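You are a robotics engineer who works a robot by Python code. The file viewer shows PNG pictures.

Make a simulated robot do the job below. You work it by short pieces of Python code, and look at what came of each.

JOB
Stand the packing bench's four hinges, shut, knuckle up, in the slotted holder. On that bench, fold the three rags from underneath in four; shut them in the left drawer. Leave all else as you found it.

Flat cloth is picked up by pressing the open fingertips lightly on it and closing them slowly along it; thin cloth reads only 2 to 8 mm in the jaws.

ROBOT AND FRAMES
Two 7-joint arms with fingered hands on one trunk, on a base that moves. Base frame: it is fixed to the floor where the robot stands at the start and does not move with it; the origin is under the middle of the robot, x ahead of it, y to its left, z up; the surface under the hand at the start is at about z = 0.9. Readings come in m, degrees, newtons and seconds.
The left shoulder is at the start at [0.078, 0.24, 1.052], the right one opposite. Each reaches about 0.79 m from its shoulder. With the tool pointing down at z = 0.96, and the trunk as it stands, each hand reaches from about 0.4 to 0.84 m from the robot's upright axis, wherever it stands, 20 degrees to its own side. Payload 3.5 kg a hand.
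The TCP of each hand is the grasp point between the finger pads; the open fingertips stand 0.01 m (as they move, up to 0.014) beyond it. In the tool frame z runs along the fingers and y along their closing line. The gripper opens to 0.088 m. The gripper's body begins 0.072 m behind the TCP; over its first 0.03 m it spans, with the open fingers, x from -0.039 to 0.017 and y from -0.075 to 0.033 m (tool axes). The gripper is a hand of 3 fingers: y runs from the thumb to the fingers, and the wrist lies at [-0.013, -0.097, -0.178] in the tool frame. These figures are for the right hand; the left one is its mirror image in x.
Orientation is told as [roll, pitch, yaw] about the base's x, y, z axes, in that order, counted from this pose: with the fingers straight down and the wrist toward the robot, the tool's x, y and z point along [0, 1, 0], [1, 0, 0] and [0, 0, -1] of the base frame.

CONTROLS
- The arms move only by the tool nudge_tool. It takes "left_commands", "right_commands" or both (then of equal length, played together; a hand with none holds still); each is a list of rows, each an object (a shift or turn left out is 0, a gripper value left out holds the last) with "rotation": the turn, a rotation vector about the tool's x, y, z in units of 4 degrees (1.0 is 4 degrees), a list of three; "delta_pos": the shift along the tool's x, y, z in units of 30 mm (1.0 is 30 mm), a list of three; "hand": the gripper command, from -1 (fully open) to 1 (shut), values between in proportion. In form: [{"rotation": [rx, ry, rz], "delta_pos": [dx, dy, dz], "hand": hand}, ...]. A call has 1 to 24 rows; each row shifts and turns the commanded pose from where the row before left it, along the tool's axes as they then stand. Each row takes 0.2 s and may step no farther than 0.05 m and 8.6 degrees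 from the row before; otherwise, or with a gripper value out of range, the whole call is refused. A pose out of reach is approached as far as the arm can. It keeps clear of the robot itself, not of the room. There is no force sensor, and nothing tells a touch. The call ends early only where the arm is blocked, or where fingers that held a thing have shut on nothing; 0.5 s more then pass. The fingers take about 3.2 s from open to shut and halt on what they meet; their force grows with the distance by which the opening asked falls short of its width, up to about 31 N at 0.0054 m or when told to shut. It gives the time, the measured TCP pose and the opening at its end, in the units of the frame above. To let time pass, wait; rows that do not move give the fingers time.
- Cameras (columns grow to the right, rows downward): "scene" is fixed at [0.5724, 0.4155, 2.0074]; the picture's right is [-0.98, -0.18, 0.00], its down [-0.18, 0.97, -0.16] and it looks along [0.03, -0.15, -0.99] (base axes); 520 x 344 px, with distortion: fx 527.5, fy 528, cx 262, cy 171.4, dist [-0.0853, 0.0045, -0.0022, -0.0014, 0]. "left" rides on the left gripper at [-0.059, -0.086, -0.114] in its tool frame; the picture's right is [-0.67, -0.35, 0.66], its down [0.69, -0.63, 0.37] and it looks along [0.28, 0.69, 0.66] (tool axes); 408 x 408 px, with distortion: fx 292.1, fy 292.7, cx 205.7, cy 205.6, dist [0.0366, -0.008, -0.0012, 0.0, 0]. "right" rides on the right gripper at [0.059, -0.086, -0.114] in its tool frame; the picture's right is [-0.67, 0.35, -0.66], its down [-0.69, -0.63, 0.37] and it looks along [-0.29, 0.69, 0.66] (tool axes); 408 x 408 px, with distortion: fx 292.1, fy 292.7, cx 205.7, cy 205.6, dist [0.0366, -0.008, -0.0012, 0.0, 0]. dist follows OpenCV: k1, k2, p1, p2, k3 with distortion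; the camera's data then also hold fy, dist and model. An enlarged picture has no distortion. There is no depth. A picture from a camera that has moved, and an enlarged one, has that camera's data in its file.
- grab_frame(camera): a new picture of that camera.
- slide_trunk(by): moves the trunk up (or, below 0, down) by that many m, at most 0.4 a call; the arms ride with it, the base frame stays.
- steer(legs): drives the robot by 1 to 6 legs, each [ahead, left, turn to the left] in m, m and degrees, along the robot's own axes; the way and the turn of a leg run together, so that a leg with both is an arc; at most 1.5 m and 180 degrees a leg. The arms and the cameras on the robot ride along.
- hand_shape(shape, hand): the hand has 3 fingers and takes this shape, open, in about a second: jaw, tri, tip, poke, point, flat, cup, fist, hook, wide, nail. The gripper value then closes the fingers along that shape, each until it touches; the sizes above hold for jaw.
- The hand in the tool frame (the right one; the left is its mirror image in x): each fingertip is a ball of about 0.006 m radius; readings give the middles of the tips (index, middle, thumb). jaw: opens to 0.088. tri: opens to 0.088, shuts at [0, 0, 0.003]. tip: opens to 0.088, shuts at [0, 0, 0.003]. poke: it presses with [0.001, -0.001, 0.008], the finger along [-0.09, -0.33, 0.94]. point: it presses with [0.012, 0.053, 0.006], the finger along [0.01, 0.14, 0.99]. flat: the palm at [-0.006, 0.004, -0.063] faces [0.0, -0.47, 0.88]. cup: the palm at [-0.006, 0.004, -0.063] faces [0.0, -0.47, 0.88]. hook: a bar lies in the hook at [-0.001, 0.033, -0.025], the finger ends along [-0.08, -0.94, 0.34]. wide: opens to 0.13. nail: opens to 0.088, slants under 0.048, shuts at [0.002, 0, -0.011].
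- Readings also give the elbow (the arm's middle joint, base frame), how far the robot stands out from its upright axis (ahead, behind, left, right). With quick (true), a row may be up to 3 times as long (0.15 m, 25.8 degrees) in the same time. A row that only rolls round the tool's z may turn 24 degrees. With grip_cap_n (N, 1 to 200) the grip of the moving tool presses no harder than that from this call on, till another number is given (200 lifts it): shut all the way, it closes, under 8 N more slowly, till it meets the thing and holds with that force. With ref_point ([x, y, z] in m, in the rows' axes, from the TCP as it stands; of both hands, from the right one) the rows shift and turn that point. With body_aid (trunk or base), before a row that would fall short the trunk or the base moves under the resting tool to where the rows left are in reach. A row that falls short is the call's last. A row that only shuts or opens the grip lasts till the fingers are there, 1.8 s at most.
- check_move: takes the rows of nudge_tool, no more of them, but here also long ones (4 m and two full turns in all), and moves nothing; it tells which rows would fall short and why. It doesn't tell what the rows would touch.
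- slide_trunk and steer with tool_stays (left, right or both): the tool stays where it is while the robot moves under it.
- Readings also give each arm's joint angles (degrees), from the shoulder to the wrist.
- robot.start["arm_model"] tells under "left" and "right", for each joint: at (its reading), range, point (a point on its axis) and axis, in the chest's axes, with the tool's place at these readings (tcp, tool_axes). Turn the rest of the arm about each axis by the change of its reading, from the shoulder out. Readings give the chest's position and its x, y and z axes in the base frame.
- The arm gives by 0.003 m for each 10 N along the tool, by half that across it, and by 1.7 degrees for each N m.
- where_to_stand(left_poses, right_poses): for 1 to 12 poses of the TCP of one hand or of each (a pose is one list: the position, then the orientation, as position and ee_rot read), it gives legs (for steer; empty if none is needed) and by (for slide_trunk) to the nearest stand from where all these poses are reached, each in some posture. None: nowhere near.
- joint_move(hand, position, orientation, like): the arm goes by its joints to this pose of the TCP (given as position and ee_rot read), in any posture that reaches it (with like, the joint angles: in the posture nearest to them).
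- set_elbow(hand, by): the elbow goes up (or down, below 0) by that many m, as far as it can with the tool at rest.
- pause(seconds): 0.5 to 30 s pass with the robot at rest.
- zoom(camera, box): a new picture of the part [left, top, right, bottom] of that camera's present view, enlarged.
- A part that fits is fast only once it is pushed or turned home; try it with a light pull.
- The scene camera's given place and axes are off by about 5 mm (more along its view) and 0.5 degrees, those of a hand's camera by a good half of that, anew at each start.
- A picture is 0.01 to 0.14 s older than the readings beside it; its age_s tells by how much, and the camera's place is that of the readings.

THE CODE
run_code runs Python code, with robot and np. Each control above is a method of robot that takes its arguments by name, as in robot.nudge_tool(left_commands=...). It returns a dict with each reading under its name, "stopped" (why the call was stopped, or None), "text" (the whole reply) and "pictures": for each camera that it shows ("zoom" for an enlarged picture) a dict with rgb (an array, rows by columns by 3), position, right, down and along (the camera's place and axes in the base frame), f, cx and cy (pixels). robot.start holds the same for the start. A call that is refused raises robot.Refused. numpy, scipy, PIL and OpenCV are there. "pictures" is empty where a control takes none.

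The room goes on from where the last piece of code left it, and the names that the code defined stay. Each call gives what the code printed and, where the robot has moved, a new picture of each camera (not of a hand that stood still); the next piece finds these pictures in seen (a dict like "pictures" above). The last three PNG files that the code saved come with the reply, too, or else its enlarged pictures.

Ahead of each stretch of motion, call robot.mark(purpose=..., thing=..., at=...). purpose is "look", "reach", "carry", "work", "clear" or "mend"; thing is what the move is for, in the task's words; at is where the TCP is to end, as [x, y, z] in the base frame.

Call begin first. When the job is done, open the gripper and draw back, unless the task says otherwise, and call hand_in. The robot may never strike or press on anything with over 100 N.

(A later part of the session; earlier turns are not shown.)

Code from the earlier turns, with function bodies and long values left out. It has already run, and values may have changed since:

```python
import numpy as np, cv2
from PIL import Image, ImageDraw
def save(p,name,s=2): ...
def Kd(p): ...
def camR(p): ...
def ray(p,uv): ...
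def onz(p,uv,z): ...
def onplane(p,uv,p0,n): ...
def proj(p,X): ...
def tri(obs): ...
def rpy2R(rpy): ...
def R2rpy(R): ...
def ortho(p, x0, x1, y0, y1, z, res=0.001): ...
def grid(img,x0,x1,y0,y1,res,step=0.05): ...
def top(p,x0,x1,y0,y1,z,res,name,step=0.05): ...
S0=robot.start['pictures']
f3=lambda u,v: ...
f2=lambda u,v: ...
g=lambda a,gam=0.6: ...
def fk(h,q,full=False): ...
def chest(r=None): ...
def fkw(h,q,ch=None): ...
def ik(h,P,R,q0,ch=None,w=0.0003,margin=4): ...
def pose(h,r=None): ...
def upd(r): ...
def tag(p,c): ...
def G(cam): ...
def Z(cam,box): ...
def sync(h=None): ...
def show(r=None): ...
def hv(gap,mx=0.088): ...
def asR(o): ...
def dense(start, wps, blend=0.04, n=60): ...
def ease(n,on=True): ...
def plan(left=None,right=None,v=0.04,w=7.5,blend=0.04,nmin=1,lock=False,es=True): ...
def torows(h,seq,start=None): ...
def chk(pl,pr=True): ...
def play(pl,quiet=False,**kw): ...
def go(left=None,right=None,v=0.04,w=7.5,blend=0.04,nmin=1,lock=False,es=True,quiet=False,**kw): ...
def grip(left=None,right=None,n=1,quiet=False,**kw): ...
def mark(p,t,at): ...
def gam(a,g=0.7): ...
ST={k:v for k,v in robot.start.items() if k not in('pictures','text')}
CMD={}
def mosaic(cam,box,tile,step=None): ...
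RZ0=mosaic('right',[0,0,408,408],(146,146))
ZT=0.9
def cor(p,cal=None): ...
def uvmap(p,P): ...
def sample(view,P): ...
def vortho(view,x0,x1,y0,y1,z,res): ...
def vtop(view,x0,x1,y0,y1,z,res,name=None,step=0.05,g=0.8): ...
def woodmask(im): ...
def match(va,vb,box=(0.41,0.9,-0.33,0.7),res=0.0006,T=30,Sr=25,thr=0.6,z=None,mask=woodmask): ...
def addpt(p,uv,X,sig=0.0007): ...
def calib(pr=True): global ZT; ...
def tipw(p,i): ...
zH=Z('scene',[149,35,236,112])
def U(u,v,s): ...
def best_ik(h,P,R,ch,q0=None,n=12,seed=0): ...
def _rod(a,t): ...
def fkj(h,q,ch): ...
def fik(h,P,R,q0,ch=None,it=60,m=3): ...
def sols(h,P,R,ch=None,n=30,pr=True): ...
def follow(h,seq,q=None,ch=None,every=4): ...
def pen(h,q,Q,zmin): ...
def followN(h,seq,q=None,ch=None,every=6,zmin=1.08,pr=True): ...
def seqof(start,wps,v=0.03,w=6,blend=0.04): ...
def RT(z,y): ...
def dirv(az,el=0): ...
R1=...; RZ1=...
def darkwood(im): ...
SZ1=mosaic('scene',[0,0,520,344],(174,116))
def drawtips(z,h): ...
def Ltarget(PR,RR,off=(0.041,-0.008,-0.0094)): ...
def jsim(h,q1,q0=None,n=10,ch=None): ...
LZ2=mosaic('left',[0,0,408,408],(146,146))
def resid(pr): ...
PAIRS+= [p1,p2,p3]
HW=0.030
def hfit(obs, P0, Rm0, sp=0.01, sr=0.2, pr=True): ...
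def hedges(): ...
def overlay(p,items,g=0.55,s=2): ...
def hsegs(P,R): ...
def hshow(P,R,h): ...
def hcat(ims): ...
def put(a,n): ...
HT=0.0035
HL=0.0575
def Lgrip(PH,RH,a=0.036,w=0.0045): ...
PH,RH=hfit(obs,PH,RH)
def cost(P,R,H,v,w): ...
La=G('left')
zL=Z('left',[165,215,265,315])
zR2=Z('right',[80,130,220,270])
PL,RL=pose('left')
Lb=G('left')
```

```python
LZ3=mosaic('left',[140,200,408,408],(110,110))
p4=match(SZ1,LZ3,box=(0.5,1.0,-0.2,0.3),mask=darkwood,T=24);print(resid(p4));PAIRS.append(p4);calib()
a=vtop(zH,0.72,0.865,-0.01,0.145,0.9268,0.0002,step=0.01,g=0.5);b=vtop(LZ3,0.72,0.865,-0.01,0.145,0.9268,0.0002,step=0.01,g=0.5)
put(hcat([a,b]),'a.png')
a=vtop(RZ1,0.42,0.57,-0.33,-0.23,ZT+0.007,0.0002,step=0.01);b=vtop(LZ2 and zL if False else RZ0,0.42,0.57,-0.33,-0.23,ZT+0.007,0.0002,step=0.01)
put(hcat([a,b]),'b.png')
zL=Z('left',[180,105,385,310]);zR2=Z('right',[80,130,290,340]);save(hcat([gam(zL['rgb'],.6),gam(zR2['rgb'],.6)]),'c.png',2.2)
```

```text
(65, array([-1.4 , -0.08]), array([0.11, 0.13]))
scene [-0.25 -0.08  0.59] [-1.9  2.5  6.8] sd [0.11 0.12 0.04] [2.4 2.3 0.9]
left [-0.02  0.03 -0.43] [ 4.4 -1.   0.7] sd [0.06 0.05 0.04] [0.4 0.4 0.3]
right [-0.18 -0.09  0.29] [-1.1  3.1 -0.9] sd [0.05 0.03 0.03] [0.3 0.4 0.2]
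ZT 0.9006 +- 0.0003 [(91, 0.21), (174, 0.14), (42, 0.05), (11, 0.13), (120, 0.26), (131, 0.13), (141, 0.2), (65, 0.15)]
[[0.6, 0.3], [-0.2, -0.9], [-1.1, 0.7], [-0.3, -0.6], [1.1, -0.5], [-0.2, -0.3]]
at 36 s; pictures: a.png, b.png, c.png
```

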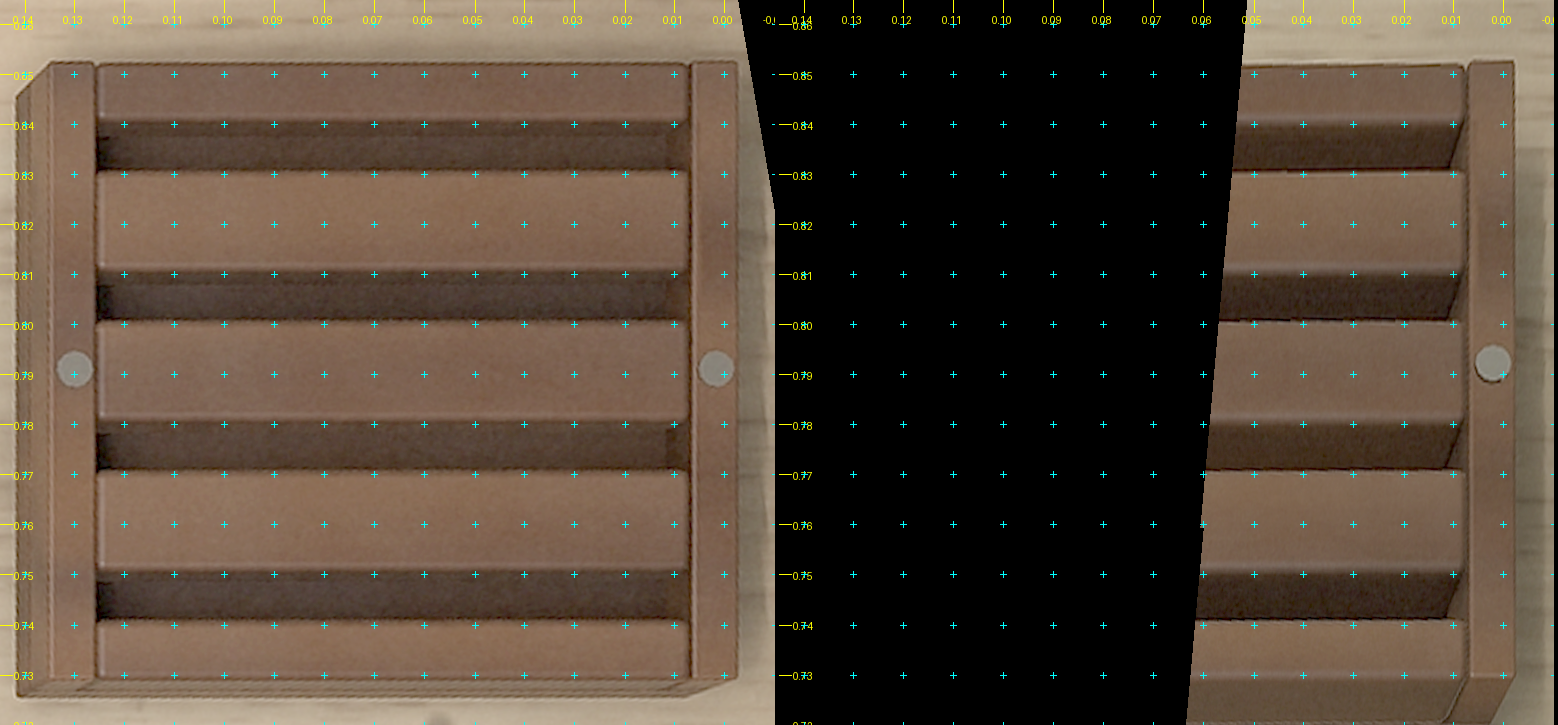

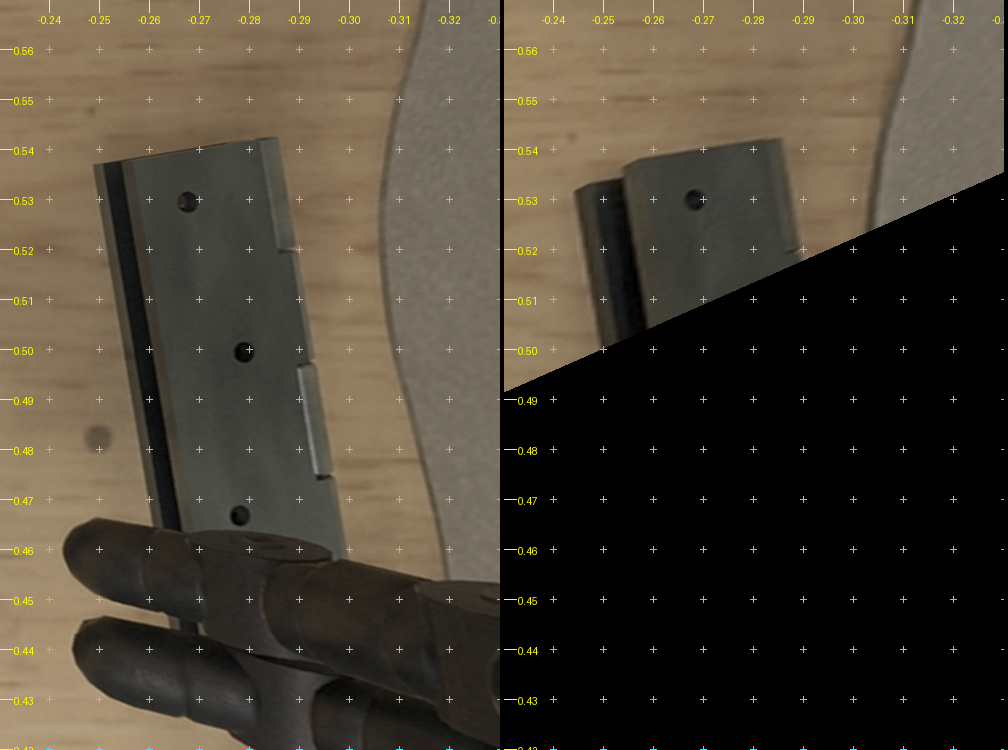

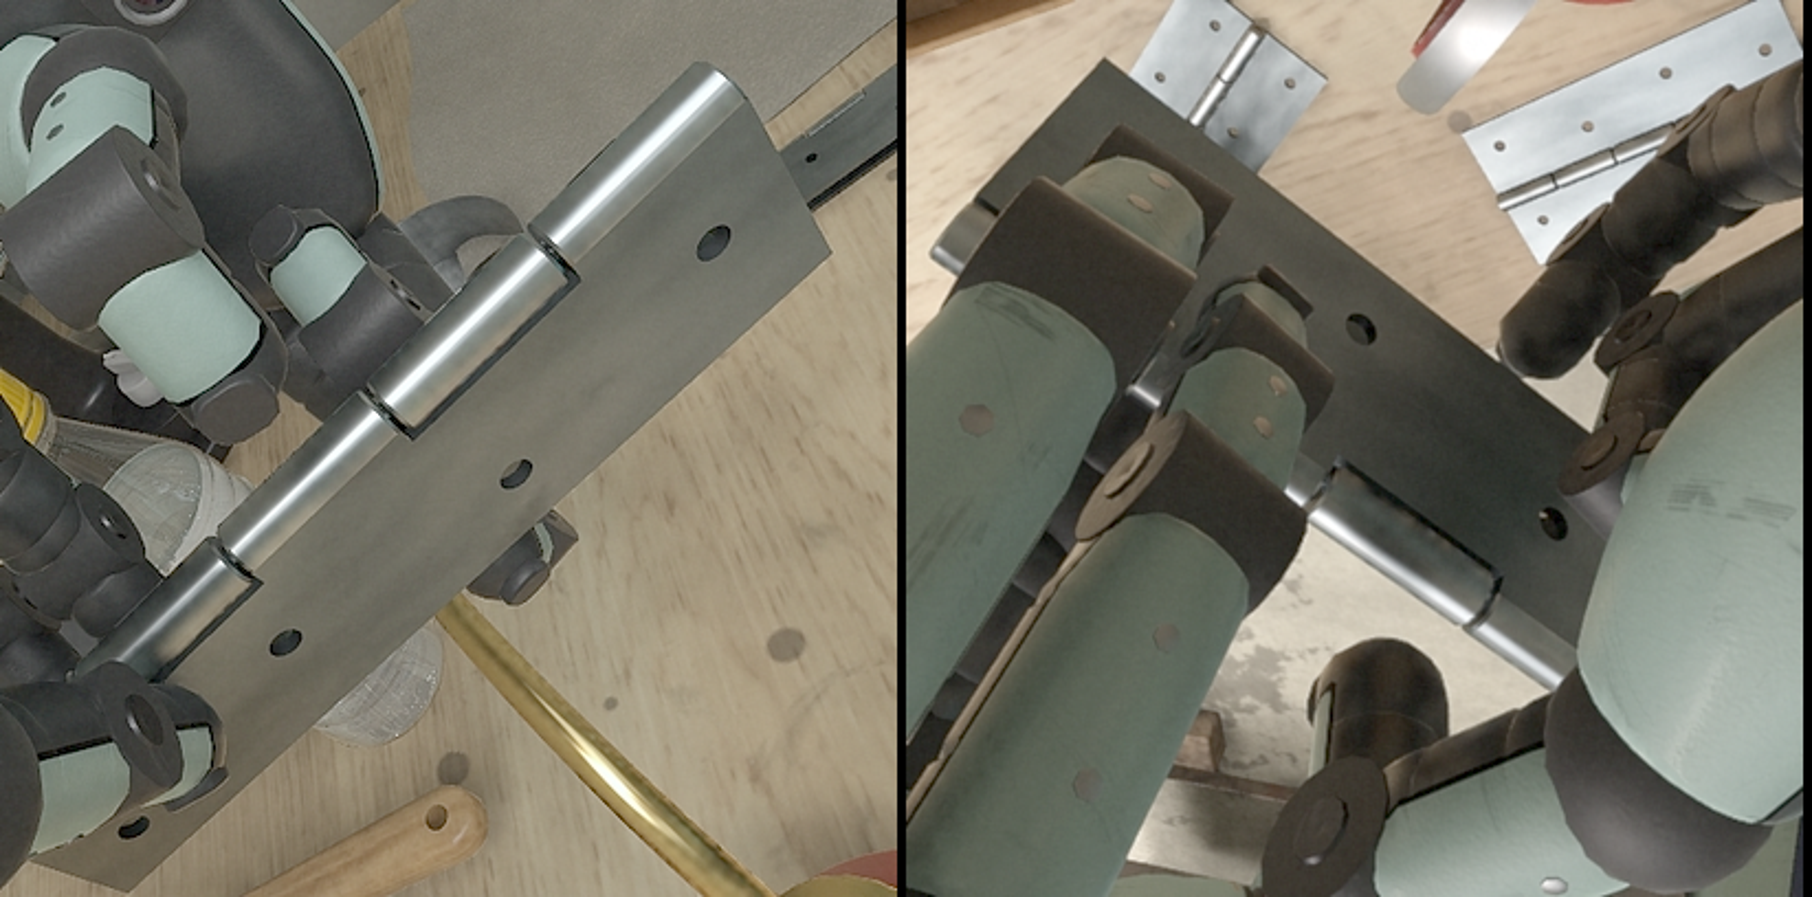

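```python
A_=[0.0476,0.0159,-0.0159,-0.0476];W1,W2=0.0137,0.0201
obs=[(zL,U(832,253,2.2),[-HL,HW,HT]),(zL,U(130,891,2.2),[HL,HW,HT]),(zL,U(134,826,2.2),[A_[0],W2,HT]),(zL,U(286,641,2.2),[A_[1],W1,HT]),(zL,U(516,474,2.2),[A_[2],W2,HT]),(zL,U(714,242,2.2),[A_[3],W1,HT])]
P1,R1_=hfit(obs,PH,RH);hshow(P1,R1_,'left')
obs+=[(zR2,U(1107-906.4,58,2.2),[HL,HW,-HT]),(zR2,U(1361-906.4,329,2.2),[A_[1],W2,-HT]),(zR2,U(1552-906.4,523,2.2),[A_[2],W1,-HT])]
PH,RH=hfit(obs,PH,RH);hshow(PH,RH,'left')
def inhand(P,R,h): p,r=pose(h);return r.T@(P-p),r.T@R
HIN=inhand(PH,RH,'left')
SLX=[0.836,0.806,0.776,0.746];SLY=0.0663;ZH=0.927;ZF=0.9118
RHs=np.array([[0,1,0],[0,0,-1],[-1,0,0.]]).T
def tcp_for(Ph,Rh,hin): 
    R=Rh@hin[1].T;return Ph-R@hin[0],R
def jwps(h,q1,P1,R1,q0=None,P0=None,n=6,g=None):
    q0=np.array(ST[h+'_joint angles'] if q0 is None else q0,float);out=[]
    P0=CMD[h][0] if P0 is None else P0
    e0=P0-fkj(h,np.radians(q0),chest())[0];e1=np.array(P1)-fkj(h,np.radians(q1),chest())[0]
    for t in np.linspace(0,1,n+1)[1:]:
        P,R,_,_=fkj(h,np.radians(q0+(np.array(q1)-q0)*t),chest());u,s,vt=np.linalg.svd(R);out.append((P+e0*(1-t)+e1*t,u@vt,None))
    out[-1]=(np.array(P1),asR(R1),g);return out
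Pi,Ri=tcp_for(np.array([SLX[0],SLY,ZH+HW+0.012]),RHs,HIN);print(Pi,R2rpy(Ri))
PD=np.array([0.487,-0.2815,0.935]);RD=rpy2R([0,0,99.6])
sync('right');PR,RR=CMD['right'];Pb=PR-RR[:,2]*0.06
qb_=fik('right',Pb,RR,ST['right_joint angles'])[0];qD,e,Q=fik('right',PD+[0,0,0.06],RD,[124,100,-115,120,-61,69,87]);print(qD.round(0),e,Q[3]);jsim('right',qD,qb_,n=6)
wR=[(Pb,RR)]+jwps('right',qD,PD+[0,0,0.06],RD,qb_,Pb)+[(PD,RD)]
PL,RL=CMD['left']
wL=[(PL+[0.01,0.04,0.0],RL),([0.70,0.13,1.12],[0,-5,-30]),(Pi+[0,0,0.05],Ri),(Pi,Ri)]
pl=plan(left=wL,right=wR,v=0.035,w=7,blend=0.06);print(len(pl['left']));followN('left',pl['left']);followN('right',pl['right']);r=chk(pl)
```

```text
res mm [0.0, 0.0, -0.0, -0.0, 0.0, 0.0, 0.1, 0.0, -0.1, 0.0, 0.0, -0.0]
hinge [0.5405 0.0353 1.1964] axis [0.925 0.379 0.032] w [ 0.09  -0.138 -0.986] | in left [-32.9   1.2  -3.6] axis [ 0.998 -0.055 -0.043] w [ 0.041 -0.038  0.998]
res mm [0.1, 0.1, 0.4, -0.3, 0.4, -0.4, 0.3, -0.4, 0.1, -0.2, -0.1, -0.1, -0.8, -0.3, -0.5, -0.1, -0.5, -0.2]
hinge [0.5407 0.0341 1.1957] axis [0.924 0.38  0.033] w [ 0.084 -0.117 -0.99 ] | in left [-33.1   2.3  -2.7] axis [ 0.997 -0.056 -0.045] w [ 0.042 -0.06   0.997]
[0.83583507 0.09932433 0.96476074] [-2.38487219 -3.46677422 -3.21397703]
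[ 135.  108. -110.  120.  -63.   89.   85.] 6.010458076877833e-06 [ 0.26626321 -0.51744468  1.16321045]
   0.0 tcp [ 0.55 -0.02  1.2 ] z [-0.2  1.  -0.2] wr [ 0.58 -0.17  1.32] elb [ 0.44 -0.39  1.19] cam [ 0.63 -0.1   1.3 ]
   0.2 tcp [ 0.57 -0.06  1.16] z [ 0.1  1.  -0.3] wr [ 0.57 -0.2   1.31] elb [ 0.42 -0.42  1.2 ] cam [ 0.64 -0.16  1.26]
   0.3 tcp [ 0.58 -0.11  1.13] z [ 0.4  0.8 -0.5] wr [ 0.57 -0.24  1.29] elb [ 0.39 -0.45  1.2 ] cam [ 0.64 -0.23  1.21]
   0.5 tcp [ 0.58 -0.17  1.09] z [ 0.5  0.5 -0.6] wr [ 0.56 -0.27  1.26] elb [ 0.36 -0.47  1.2 ] cam [ 0.6  -0.3   1.18]
   0.7 tcp [ 0.56 -0.22  1.05] z [ 0.5  0.3 -0.8] wr [ 0.55 -0.31  1.24] elb [ 0.33 -0.49  1.19] cam [ 0.55 -0.34  1.15]
   0.8 tcp [ 0.53 -0.26  1.02] z [ 0.3  0.1 -0.9] wr [ 0.54 -0.34  1.21] elb [ 0.3  -0.5   1.18] cam [ 0.49 -0.37  1.12]
   1.0 tcp [ 0.49 -0.28  0.99] z [ 0.  0. -1.] wr [ 0.52 -0.37  1.17] elb [ 0.27 -0.52  1.16] cam [ 0.44 -0.38  1.11]
31
    5 [ 103.   61.  -31.   97.  136. -104.   39.] err 0.0 elb [0.47 0.4  1.13] wr [0.56 0.21 1.33]
    11 [ 102.   61.  -37.   95.  123. -102.   50.] err 0.0 elb [0.47 0.4  1.13] wr [0.59 0.21 1.31]
    17 [ 102.   57.  -45.   90.  109. -101.   61.] err 0.0 elb [0.48 0.38 1.12] wr [0.63 0.18 1.27]
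    23 [102.  47. -50.  75.  94. -96.  66.] err 0.0 elb [0.5  0.33 1.1 ] wr [0.69 0.15 1.22]
    29 [104.  43. -68.  66.  88. -80.  70.] err 0.0 elb [0.51 0.31 1.1 ] wr [0.73 0.13 1.14]
    30 [106.  43. -72.  66.  90. -77.  70.] err 0.0 elb [0.51 0.31 1.11] wr [0.73 0.13 1.14]
    5 [123.  72. -70.  99. -64.  93. -44.] err 0.0 elb [ 0.42 -0.42  1.2 ] wr [ 0.57 -0.2   1.31]
    11 [124.  81. -77. 105. -66.  93.  -9.] err 0.0 elb [ 0.38 -0.45  1.2 ] wr [ 0.57 -0.25  1.28]
    17 [123.  91. -83. 110. -66.  93.  26.] err 0.0 elb [ 0.35 -0.48  1.19] wr [ 0.56 -0.3   1.25]
    23 [121. 101. -88. 116. -65.  92.  60.] err 0.0 elb [ 0.3  -0.51  1.17] wr [ 0.54 -0.34  1.21]
    29 [113. 108. -96. 123. -63.  81.  84.] err 0.0 elb [ 0.27 -0.52  1.15] wr [ 0.52 -0.38  1.13]
    30 [112. 108. -97. 123. -63.  79.  84.] err 0.0 elb [ 0.27 -0.52  1.15] wr [ 0.52 -0.38  1.11]
every row is in reach
left fingertips at the last pose, as now bent (base frame): [[0.842, 0.095, 0.963], [0.843, 0.111, 0.962], [0.829, 0.101, 0.963]]
right fingertips at the last pose, as now bent (base frame): [[0.482, -0.252, 0.946], [0.495, -0.282, 0.977], [0.491, -0.309, 0.946]]
at 36 s; pictures: scene
```

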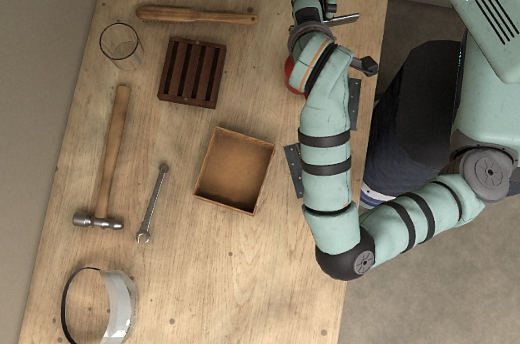

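```python
def fakecam(h,P,rpy):
    p=S0[h];R=rpy2R(rpy);Rr=R@p['R'].T;q=dict(p);q['position']=np.array(P)+Rr@(p['position']-p['tcp'])
    for k in('right','down','along'): q[k]=Rr@p[k]
    return cor(q)
q=fakecam('left',[0.5726,0.0579,1.2469],[-2.0,-12.1,-71.9])
print('spout tip',onplane(q,(284,235),[0.5598,0.035,1],[0.92,0.4,0]).round(3))
c1=cor(R1)
b=onz(c1,f2(450,710),0.0);print('post foot',b.round(2),'top seen',onplane(c1,f2(815,697),b,[0,1,0]).round(2),'rail',onplane(c1,[f2(497,716),f2(470,815)],b,[0,1,0]).round(2), 'wall',onz(c1,[f2(440,683),f2(580,815)],0).round(2))
print('bench corner',onz(c1,f2(603,238),ZT).round(3), 'bowl',onz(c1,[f2(200,112),f2(260,85)],ZT).round(3))
cb=cor(Lb);print('fan hub, bottle, cup',[ (tri([(cb,f2(*a)),(q,b_)])[0].round(2)) for a,b_ in[((268,258),(158,151))]], onz(q,[(207,280),(265,268)],ZT).round(2))
```

```text
spout tip [ 0.614 -0.089  1.066]
post foot [-0.35 -0.65  0.  ] top seen [-0.34 -0.65  0.74] rail [[-0.37 -0.65  0.12]
 [-0.83 -0.65 -0.36]] wall [[-0.29 -0.68  0.  ]
 [-0.83 -0.69  0.  ]]
bench corner [ 0.399 -0.576  0.901] bowl [[ 0.603 -0.289  0.901]
 [ 0.605 -0.333  0.901]]
fan hub, bottle, cup [array([ 0.76, -0.29,  1.18])] [[ 0.9  -0.21  0.9 ]
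 [ 0.75 -0.18  0.9 ]]
at 36 s; pictures: none, as the robot has not moved
```

```python
pos=[[0.535,-0.065,1.19],[0.52,-0.12,1.165],[0.51,-0.175,1.125],[0.50,-0.225,1.08],[0.492,-0.26,1.035],PD+[0,0,0.06]]
wR=[(Pb,RR)]+[(np.array(p),w_[1]) for p,w_ in zip(pos,jwps('right',qD,PD+[0,0,0.06],RD,qb_,Pb))]+[(PD,RD)]
pl=plan(left=wL,right=wR,v=0.035,w=7.5,blend=0.06);r=chk(pl)
if 'short' not in r['text']:
    mark('carry','first shut hinge',Pi); play(pl); print(ST['left_fingertips'])
    zL=Z('left',[180,105,385,310]);save(gam(zL['rgb'],.6),'a.png',2.5)
```

```text
every row is in reach
left fingertips at the last pose, as now bent (base frame): [[0.842, 0.095, 0.963], [0.843, 0.111, 0.962], [0.829, 0.101, 0.963]]
right fingertips at the last pose, as now bent (base frame): [[0.482, -0.252, 0.946], [0.495, -0.282, 0.977], [0.492, -0.309, 0.946]]
t 43.5 stopped: None base [0.1126, 0.0036, 0.1] trunk [-0.141, 0.314]
  left [0.8362, 0.1, 0.9646] [-2.1, -3.6, -3.4] gap 0.0014 jaw q [107.4, 44.4, -75.4, 67.4, 91.0, -75.1, 70.5] elb [0.508, 0.313, 1.115] | off mm [ 0.4  0.7 -0.2] deg 0.4
  right [0.4871, -0.2814, 0.9349] [0.1, 0.1, 99.5] gap 0.0444 nail q [99.9, 108.2, -83.9, 124.0, -62.7, 79.3, 84.4] elb [0.266, -0.52, 1.151] | off mm [ 0.1  0.1 -0.1] deg 0.2
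[[-0.0044, 0.0053, 0.003], [0.0082, 0.006, 0.0028], [-0.0003, -0.0072, 0.002]]
at 44 s; pictures: scene, right, left, a.png
```

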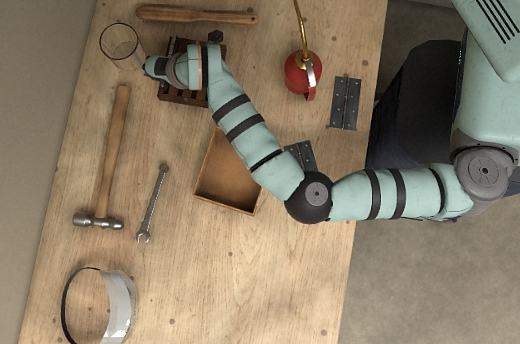

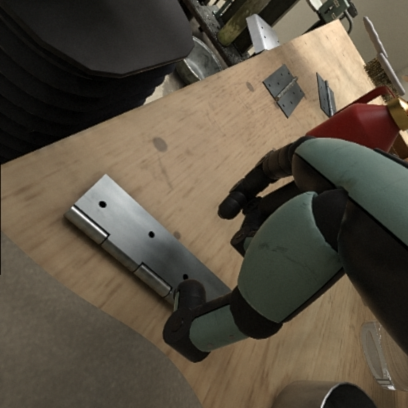

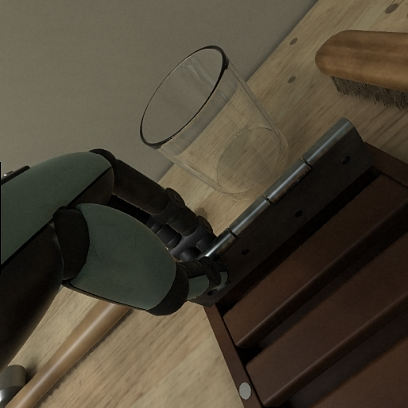

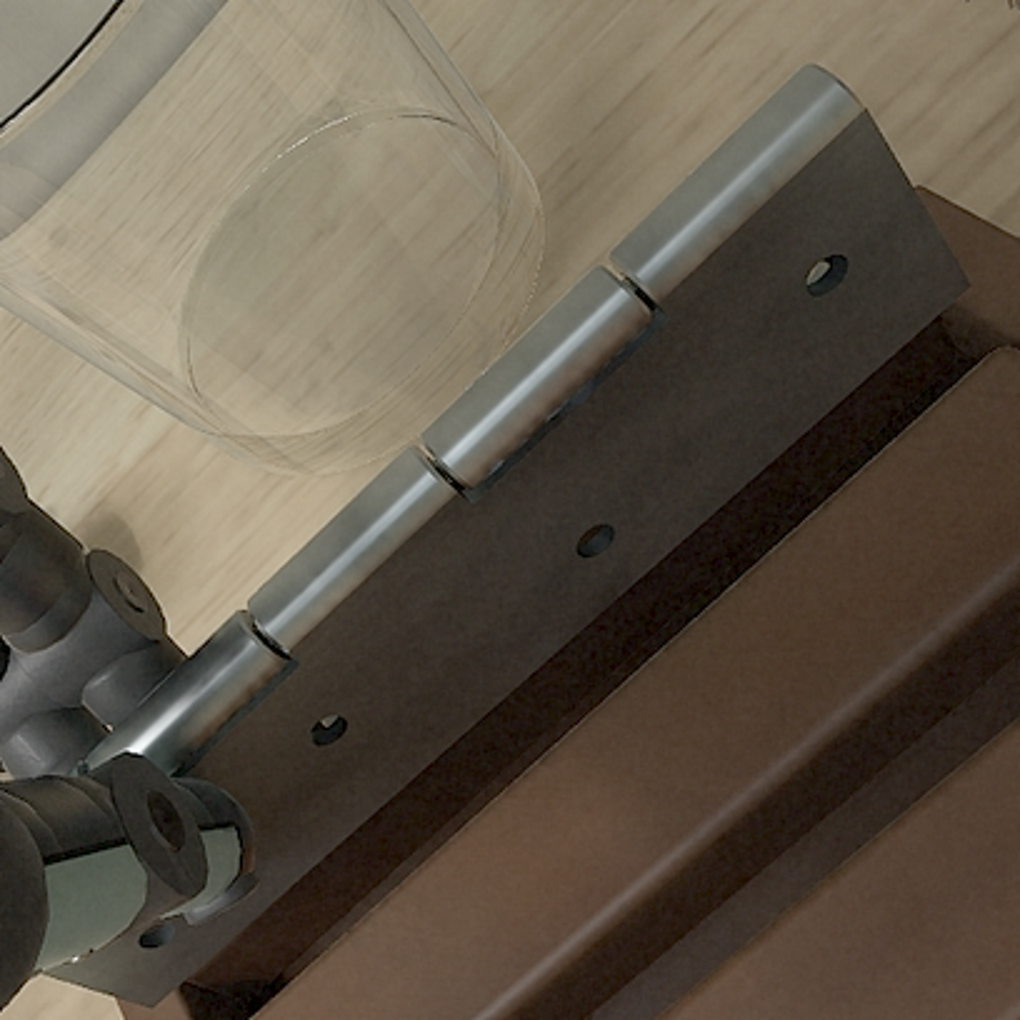

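```python
def holdsegs(d=(0,0,0)):
    S=[];d=np.array(d)
    for x in SLX:
        c=[np.array([x+a,SLY+b,ZH])+d for a,b in((-.005,-.0593),(.005,-.0593),(.005,.0593),(-.005,.0593))];S+=[(c[i],c[(i+1)%4]) for i in range(4)]
    c=[np.array([0.791+a,SLY+b,ZH])+d for a,b in((-.0615,-.0685),(.0615,-.0685),(.0615,.0685),(-.0615,.0685))];S+=[(c[i],c[(i+1)%4]) for i in range(4)]
    return S
obs=[(zL,U(970,286,2.5),[-HL,HW,HT]),(zL,U(152,1007,2.5),[HL,HW,HT]),(zL,U(156,936,2.5),[A_[0],W2,HT]),(zL,U(329,730,2.5),[A_[1],W1,HT]),(zL,U(595,540,2.5),[A_[2],W2,HT]),(zL,U(827,275,2.5),[A_[3],W1,HT])]
PL,RL=pose('left');PH,RH=hfit(obs,PL+RL@HIN[0],RL@HIN[1]);hshow(PH,RH,'left')
zW=Z('left',[170,105,408,408])
put(overlay(zW,[(hsegs(PH,RH),(255,0,0)),(holdsegs(),(0,255,0))],s=3,g=0.45),'a.png')
LZ4=mosaic('left',[170,105,408,408],(100,100));vtop(LZ4,0.75,0.865,-0.01,0.145,ZH,0.00015,'b.png',step=0.01,g=0.45);
```

```text
res mm [-0.0, 0.0, 0.0, 0.0, -0.0, -0.0, -0.0, -0.0, -0.0, 0.1, 0.1, -0.0]
hinge [0.8341 0.0668 0.9704] axis [ 0.032  0.999 -0.016] w [ 0.017 -0.016 -1.   ] | in left [-33.5   0.2  -4.6] axis [ 0.999 -0.028 -0.022] w [ 0.021 -0.045  0.999]
at 44 s; pictures: a.png, b.png
```

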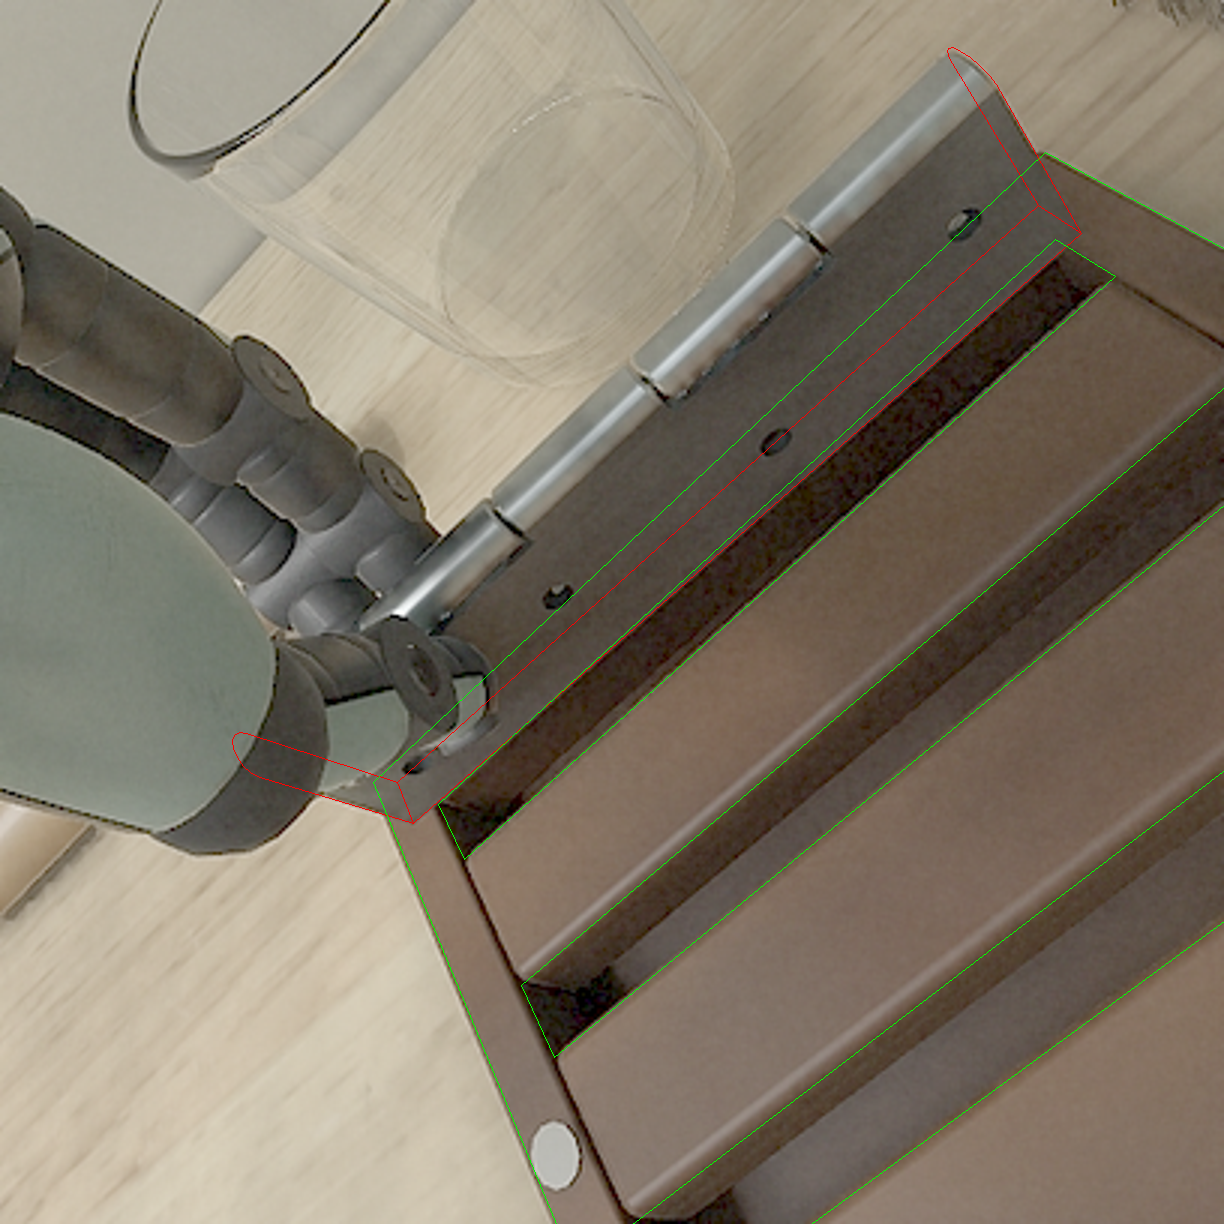

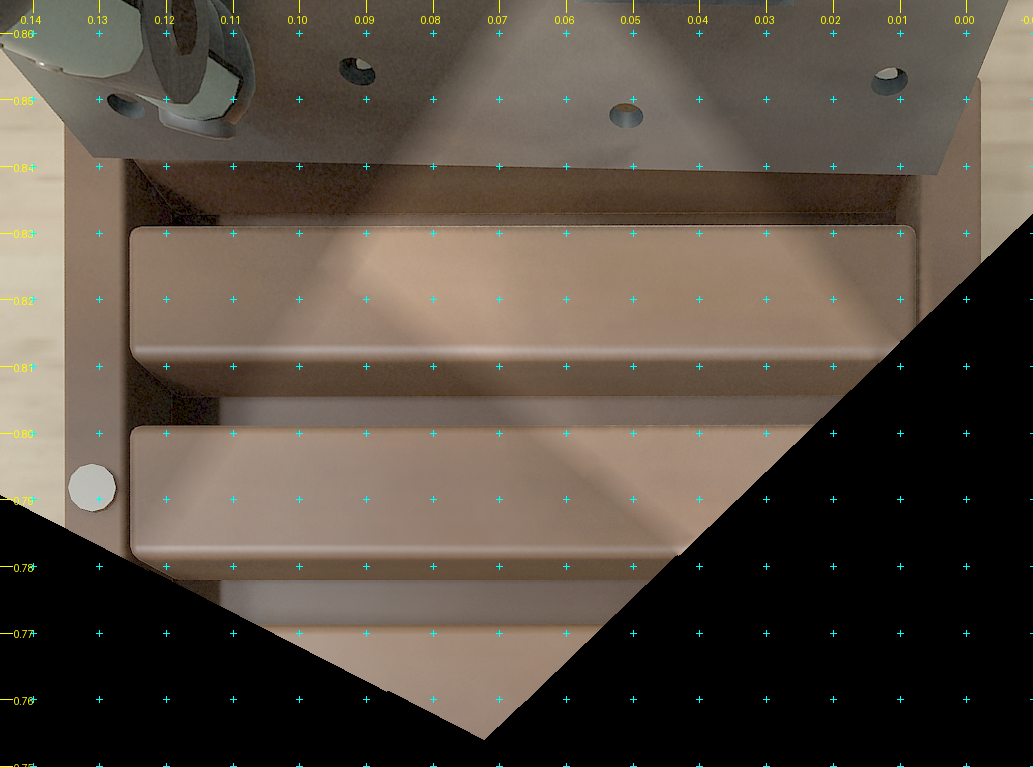

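```python
HIN=inhand(PH,RH,'left');sync('left')
Pi,Ri=tcp_for(np.array([SLX[0],SLY,ZH+HW+0.002]),RHs,HIN)
mark('carry','first shut hinge',Pi);go(left=[(Pi,Ri)],v=0.005,es=False)
def slotview(x,name='a.png'):
    v=mosaic('left',[190,130,400,330],(110,110))
    a=vtop(v,x-0.022,x+0.02,-0.005,0.14,ZH,0.0001,step=0.01,g=0.4);zz=Z('left',[180,105,385,310]);put(a,name);return zz
zL=slotview(SLX[0]);PL,RL=pose('left');put(overlay(zL,[(hsegs(PL+RL@HIN[0],RL@HIN[1]),(255,0,0)),(holdsegs(),(0,255,0))],s=2.5,g=0.45),'b.png')
```

```text
t 44.5 stopped: None base [0.1126, 0.0036, 0.1] trunk [-0.141, 0.314]
  left [0.8367, 0.1001, 0.9541] [-1.5, -2.2, -1.6] gap 0.0007 jaw q [107.2, 43.1, -76.2, 65.9, 91.2, -76.4, 72.2] elb [0.51, 0.307, 1.112] | off mm [-0.2  0.4  0.4] deg 0.5
  right [0.4871, -0.2814, 0.9349] [0.1, 0.1, 99.5] gap 0.0444 nail q [99.9, 108.2, -83.9, 124.0, -62.7, 79.3, 84.4] elb [0.266, -0.52, 1.151] | off mm [ 0.1  0.1 -0.1] deg 0.2
at 45 s; pictures: scene, left, a.png, b.png
```

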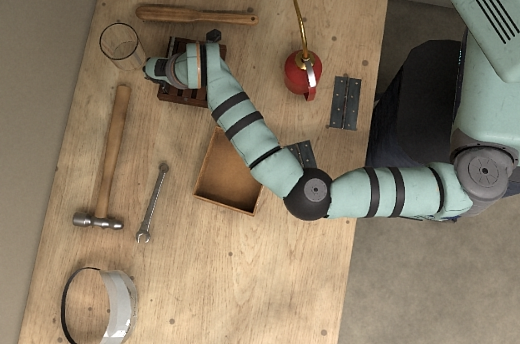

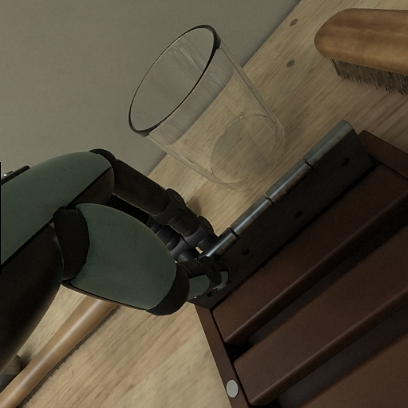

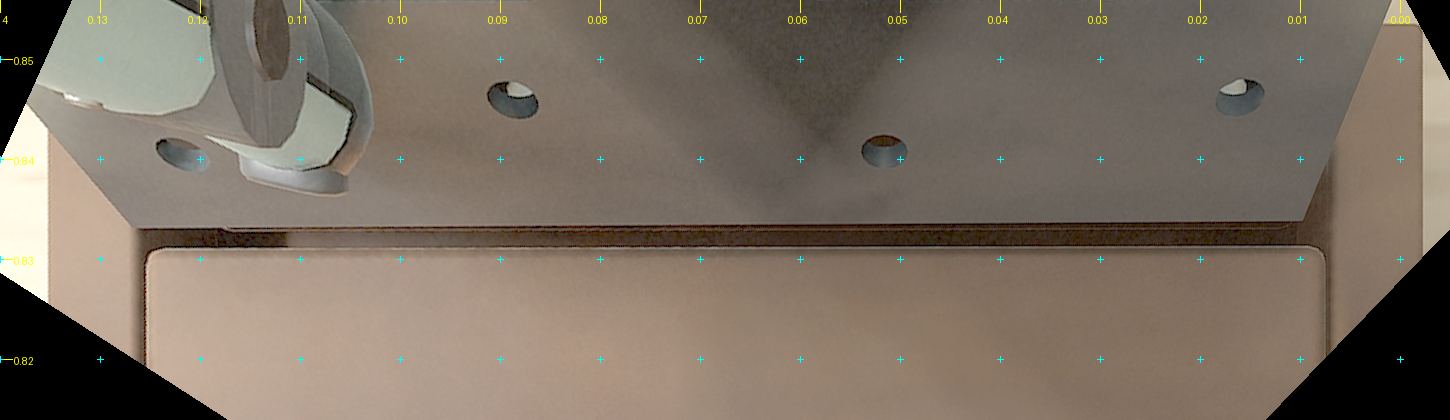

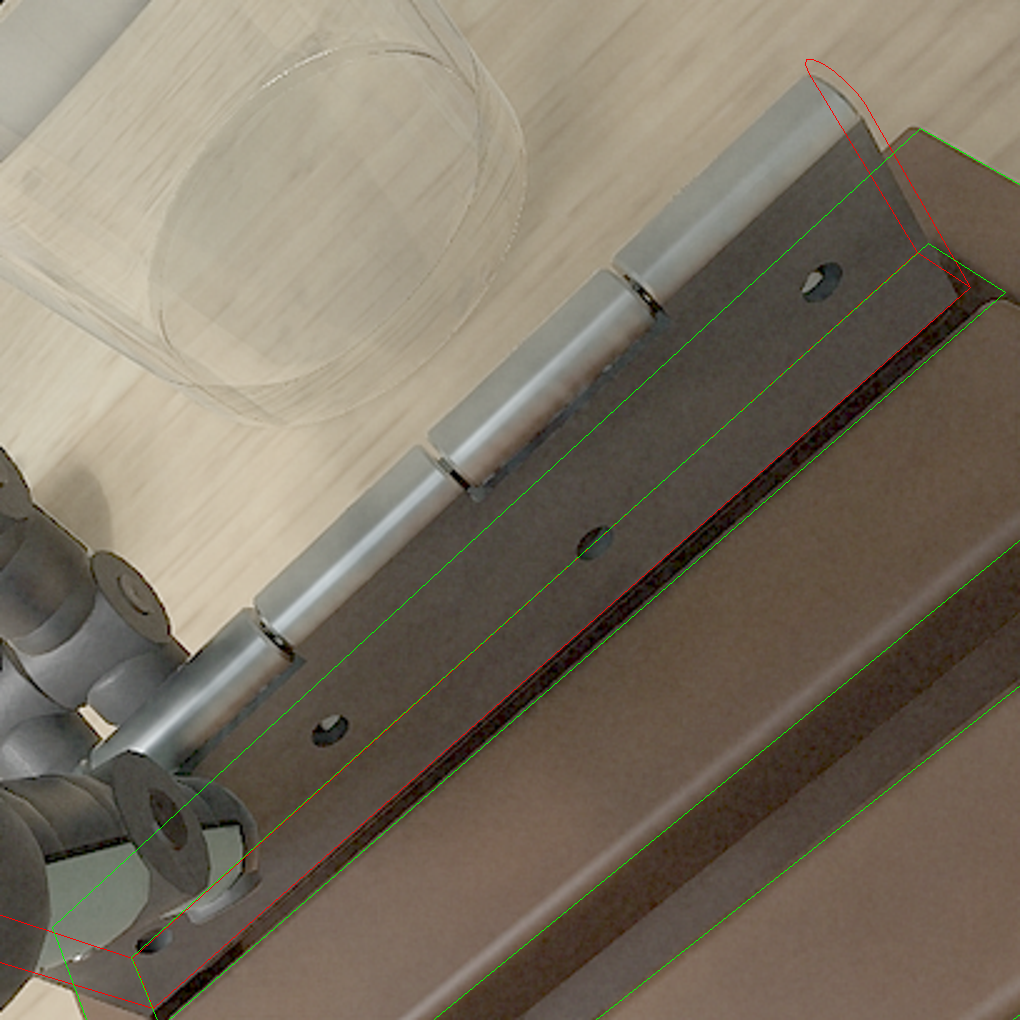

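```python
obs=[(zL,U(961,300,2.5),[-HL,HW,HT]),(zL,U(150,1013,2.5),[HL,HW,HT]),(zL,U(154,941,2.5),[A_[0],W2,HT]),(zL,U(330,730,2.5),[A_[1],W1,HT]),(zL,U(594,543,2.5),[A_[2],W2,HT]),(zL,U(822,282,2.5),[A_[3],W1,HT])]
PL,RL=pose('left');PH,RH=hfit(obs,PL+RL@HIN[0],RL@HIN[1]);hshow(PH,RH,'left')
for a in(-HL,HL): print((PH+RH@[a,HW,HT]).round(4))
HIN=inhand(PH,RH,'left');sync('left')
Pa,Ri=tcp_for(np.array([SLX[0],SLY,ZH+HW+0.0015]),RHs,HIN);Pb_,_=tcp_for(np.array([SLX[0],SLY,ZH+HW-0.007]),RHs,HIN)
mark('carry','first shut hinge',Pb_)
pl={'left':[(Pa,Ri,1.0),(Pa,Ri,1.0)]+[(Pa+(Pb_-Pa)*t,Ri,1.0) for t in(0.25,0.5,0.75,1)]};play(pl)
zL=slotview(SLX[0]);PL,RL=pose('left');put(overlay(zL,[(hsegs(PL+RL@HIN[0],RL@HIN[1]),(255,0,0)),(holdsegs(),(0,255,0))],s=2.5,g=0.45),'b.png')
```

```text
res mm [-0.0, -0.1, -0.1, 0.2, 0.1, -0.2, -0.0, -0.0, -0.0, 0.2, 0.1, 0.0]
hinge [0.8371 0.0667 0.9582] axis [-0.017  1.     0.022] w [-0.031  0.021 -0.999] | in left [-33.5   1.5  -3.1] axis [ 0.998 -0.044 -0.05 ] w [ 0.046 -0.07   0.996]
[0.8337 0.0098 0.9271]
[0.8317 0.1247 0.9295]
t 46.2 stopped: None base [0.1126, 0.0036, 0.1] trunk [-0.141, 0.314]
  left [0.8363, 0.0992, 0.9451] [-2.4, -4.2, -2.5] gap 0.0007 jaw q [105.5, 44.4, -76.1, 69.1, 87.6, -73.2, 73.2] elb [0.509, 0.316, 1.106] | off mm [-0.  -0.4 -0.1] deg 0.3
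  right [0.4871, -0.2814, 0.9349] [0.1, 0.1, 99.5] gap 0.0444 nail q [99.9, 108.2, -83.9, 124.0, -62.7, 79.3, 84.4] elb [0.266, -0.52, 1.151] | off mm [ 0.1  0.1 -0.1] deg 0.2
at 46 s; pictures: scene, left, a.png, b.png
```

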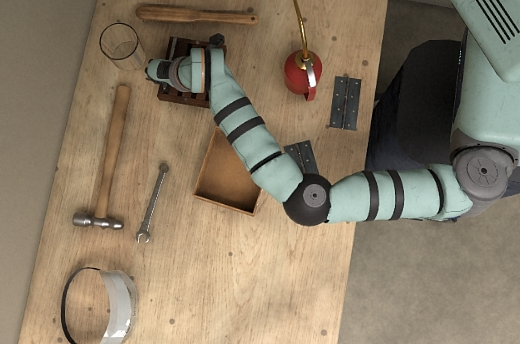

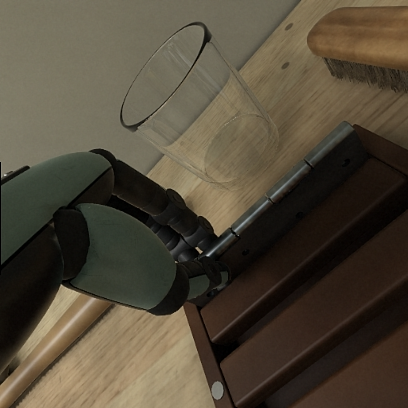

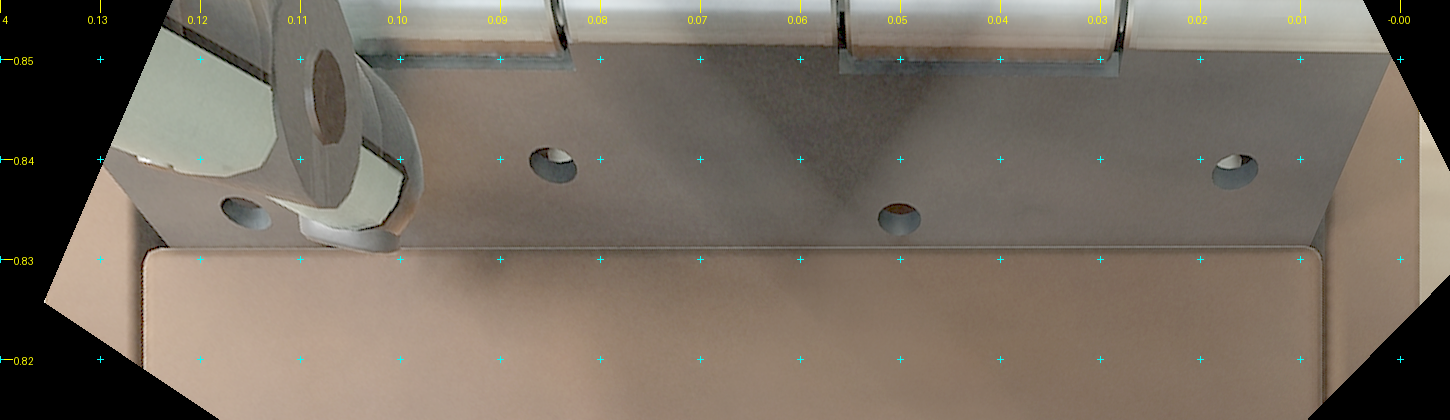

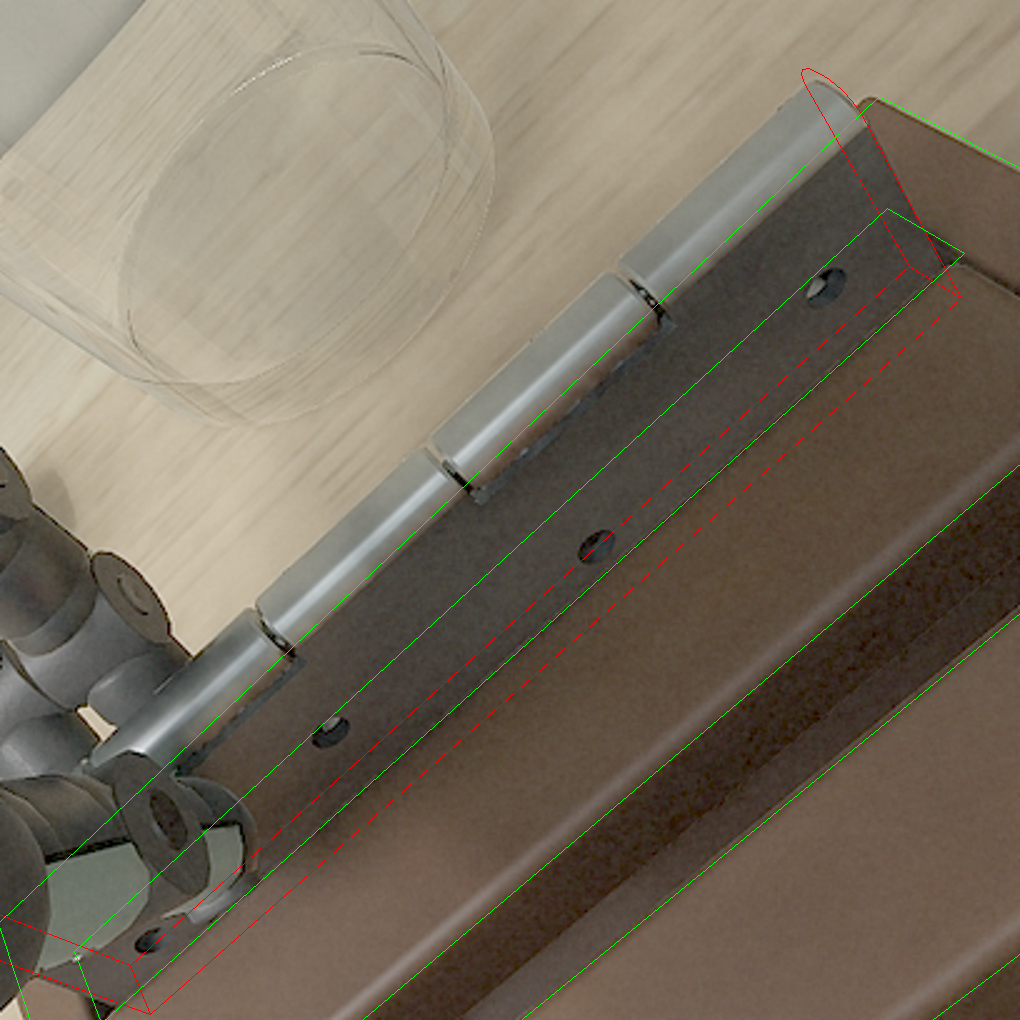

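```python
P,R=CMD['left'];mark('carry','first shut hinge',P-[0,0,0.007])
go(left=[(P-[0,0,0.007],)],v=0.003,es=False,quiet=True);show()
mark('clear','first shut hinge',P+[0,0,0.03])
grip(left=hv(0.026),quiet=True);print(ST['left_fingertips'])
zL=Z('left',[180,105,385,310]);put(overlay(zL,[(hsegs(np.array([SLX[0],SLY,ZF+HW]),RHs),(255,0,0))],s=2,g=0.45),'b.png')
Rv=mosaic('right',[40,150,260,340],(110,110));vtop(Rv,0.42,0.55,-0.33,-0.24,ZT+0.007,0.00015,'a.png',step=0.01);
```

```text
t 47.1 stopped: None base [0.1126, 0.0036, 0.1] trunk [-0.141, 0.314]
  left [0.8367, 0.0993, 0.9385] [-2.3, -4.2, -2.5] gap 0.0007 jaw q [104.9, 44.2, -76.2, 69.1, 86.8, -72.6, 73.4] elb [0.509, 0.316, 1.102] | off mm [ 0.4 -0.3  0.3] deg 0.4
  right [0.487, -0.2813, 0.9349] [0.1, 0.1, 99.5] gap 0.0444 nail q [99.9, 108.2, -83.9, 124.0, -62.7, 79.3, 84.4] elb [0.266, -0.52, 1.151] | off mm [ 0.   0.2 -0.1] deg 0.2
[[-0.0062, 0.0184, 0.0029], [0.0093, 0.0191, 0.0031], [-0.0005, -0.0201, 0.0033]]
at 49 s; pictures: scene, left, b.png, a.png
```

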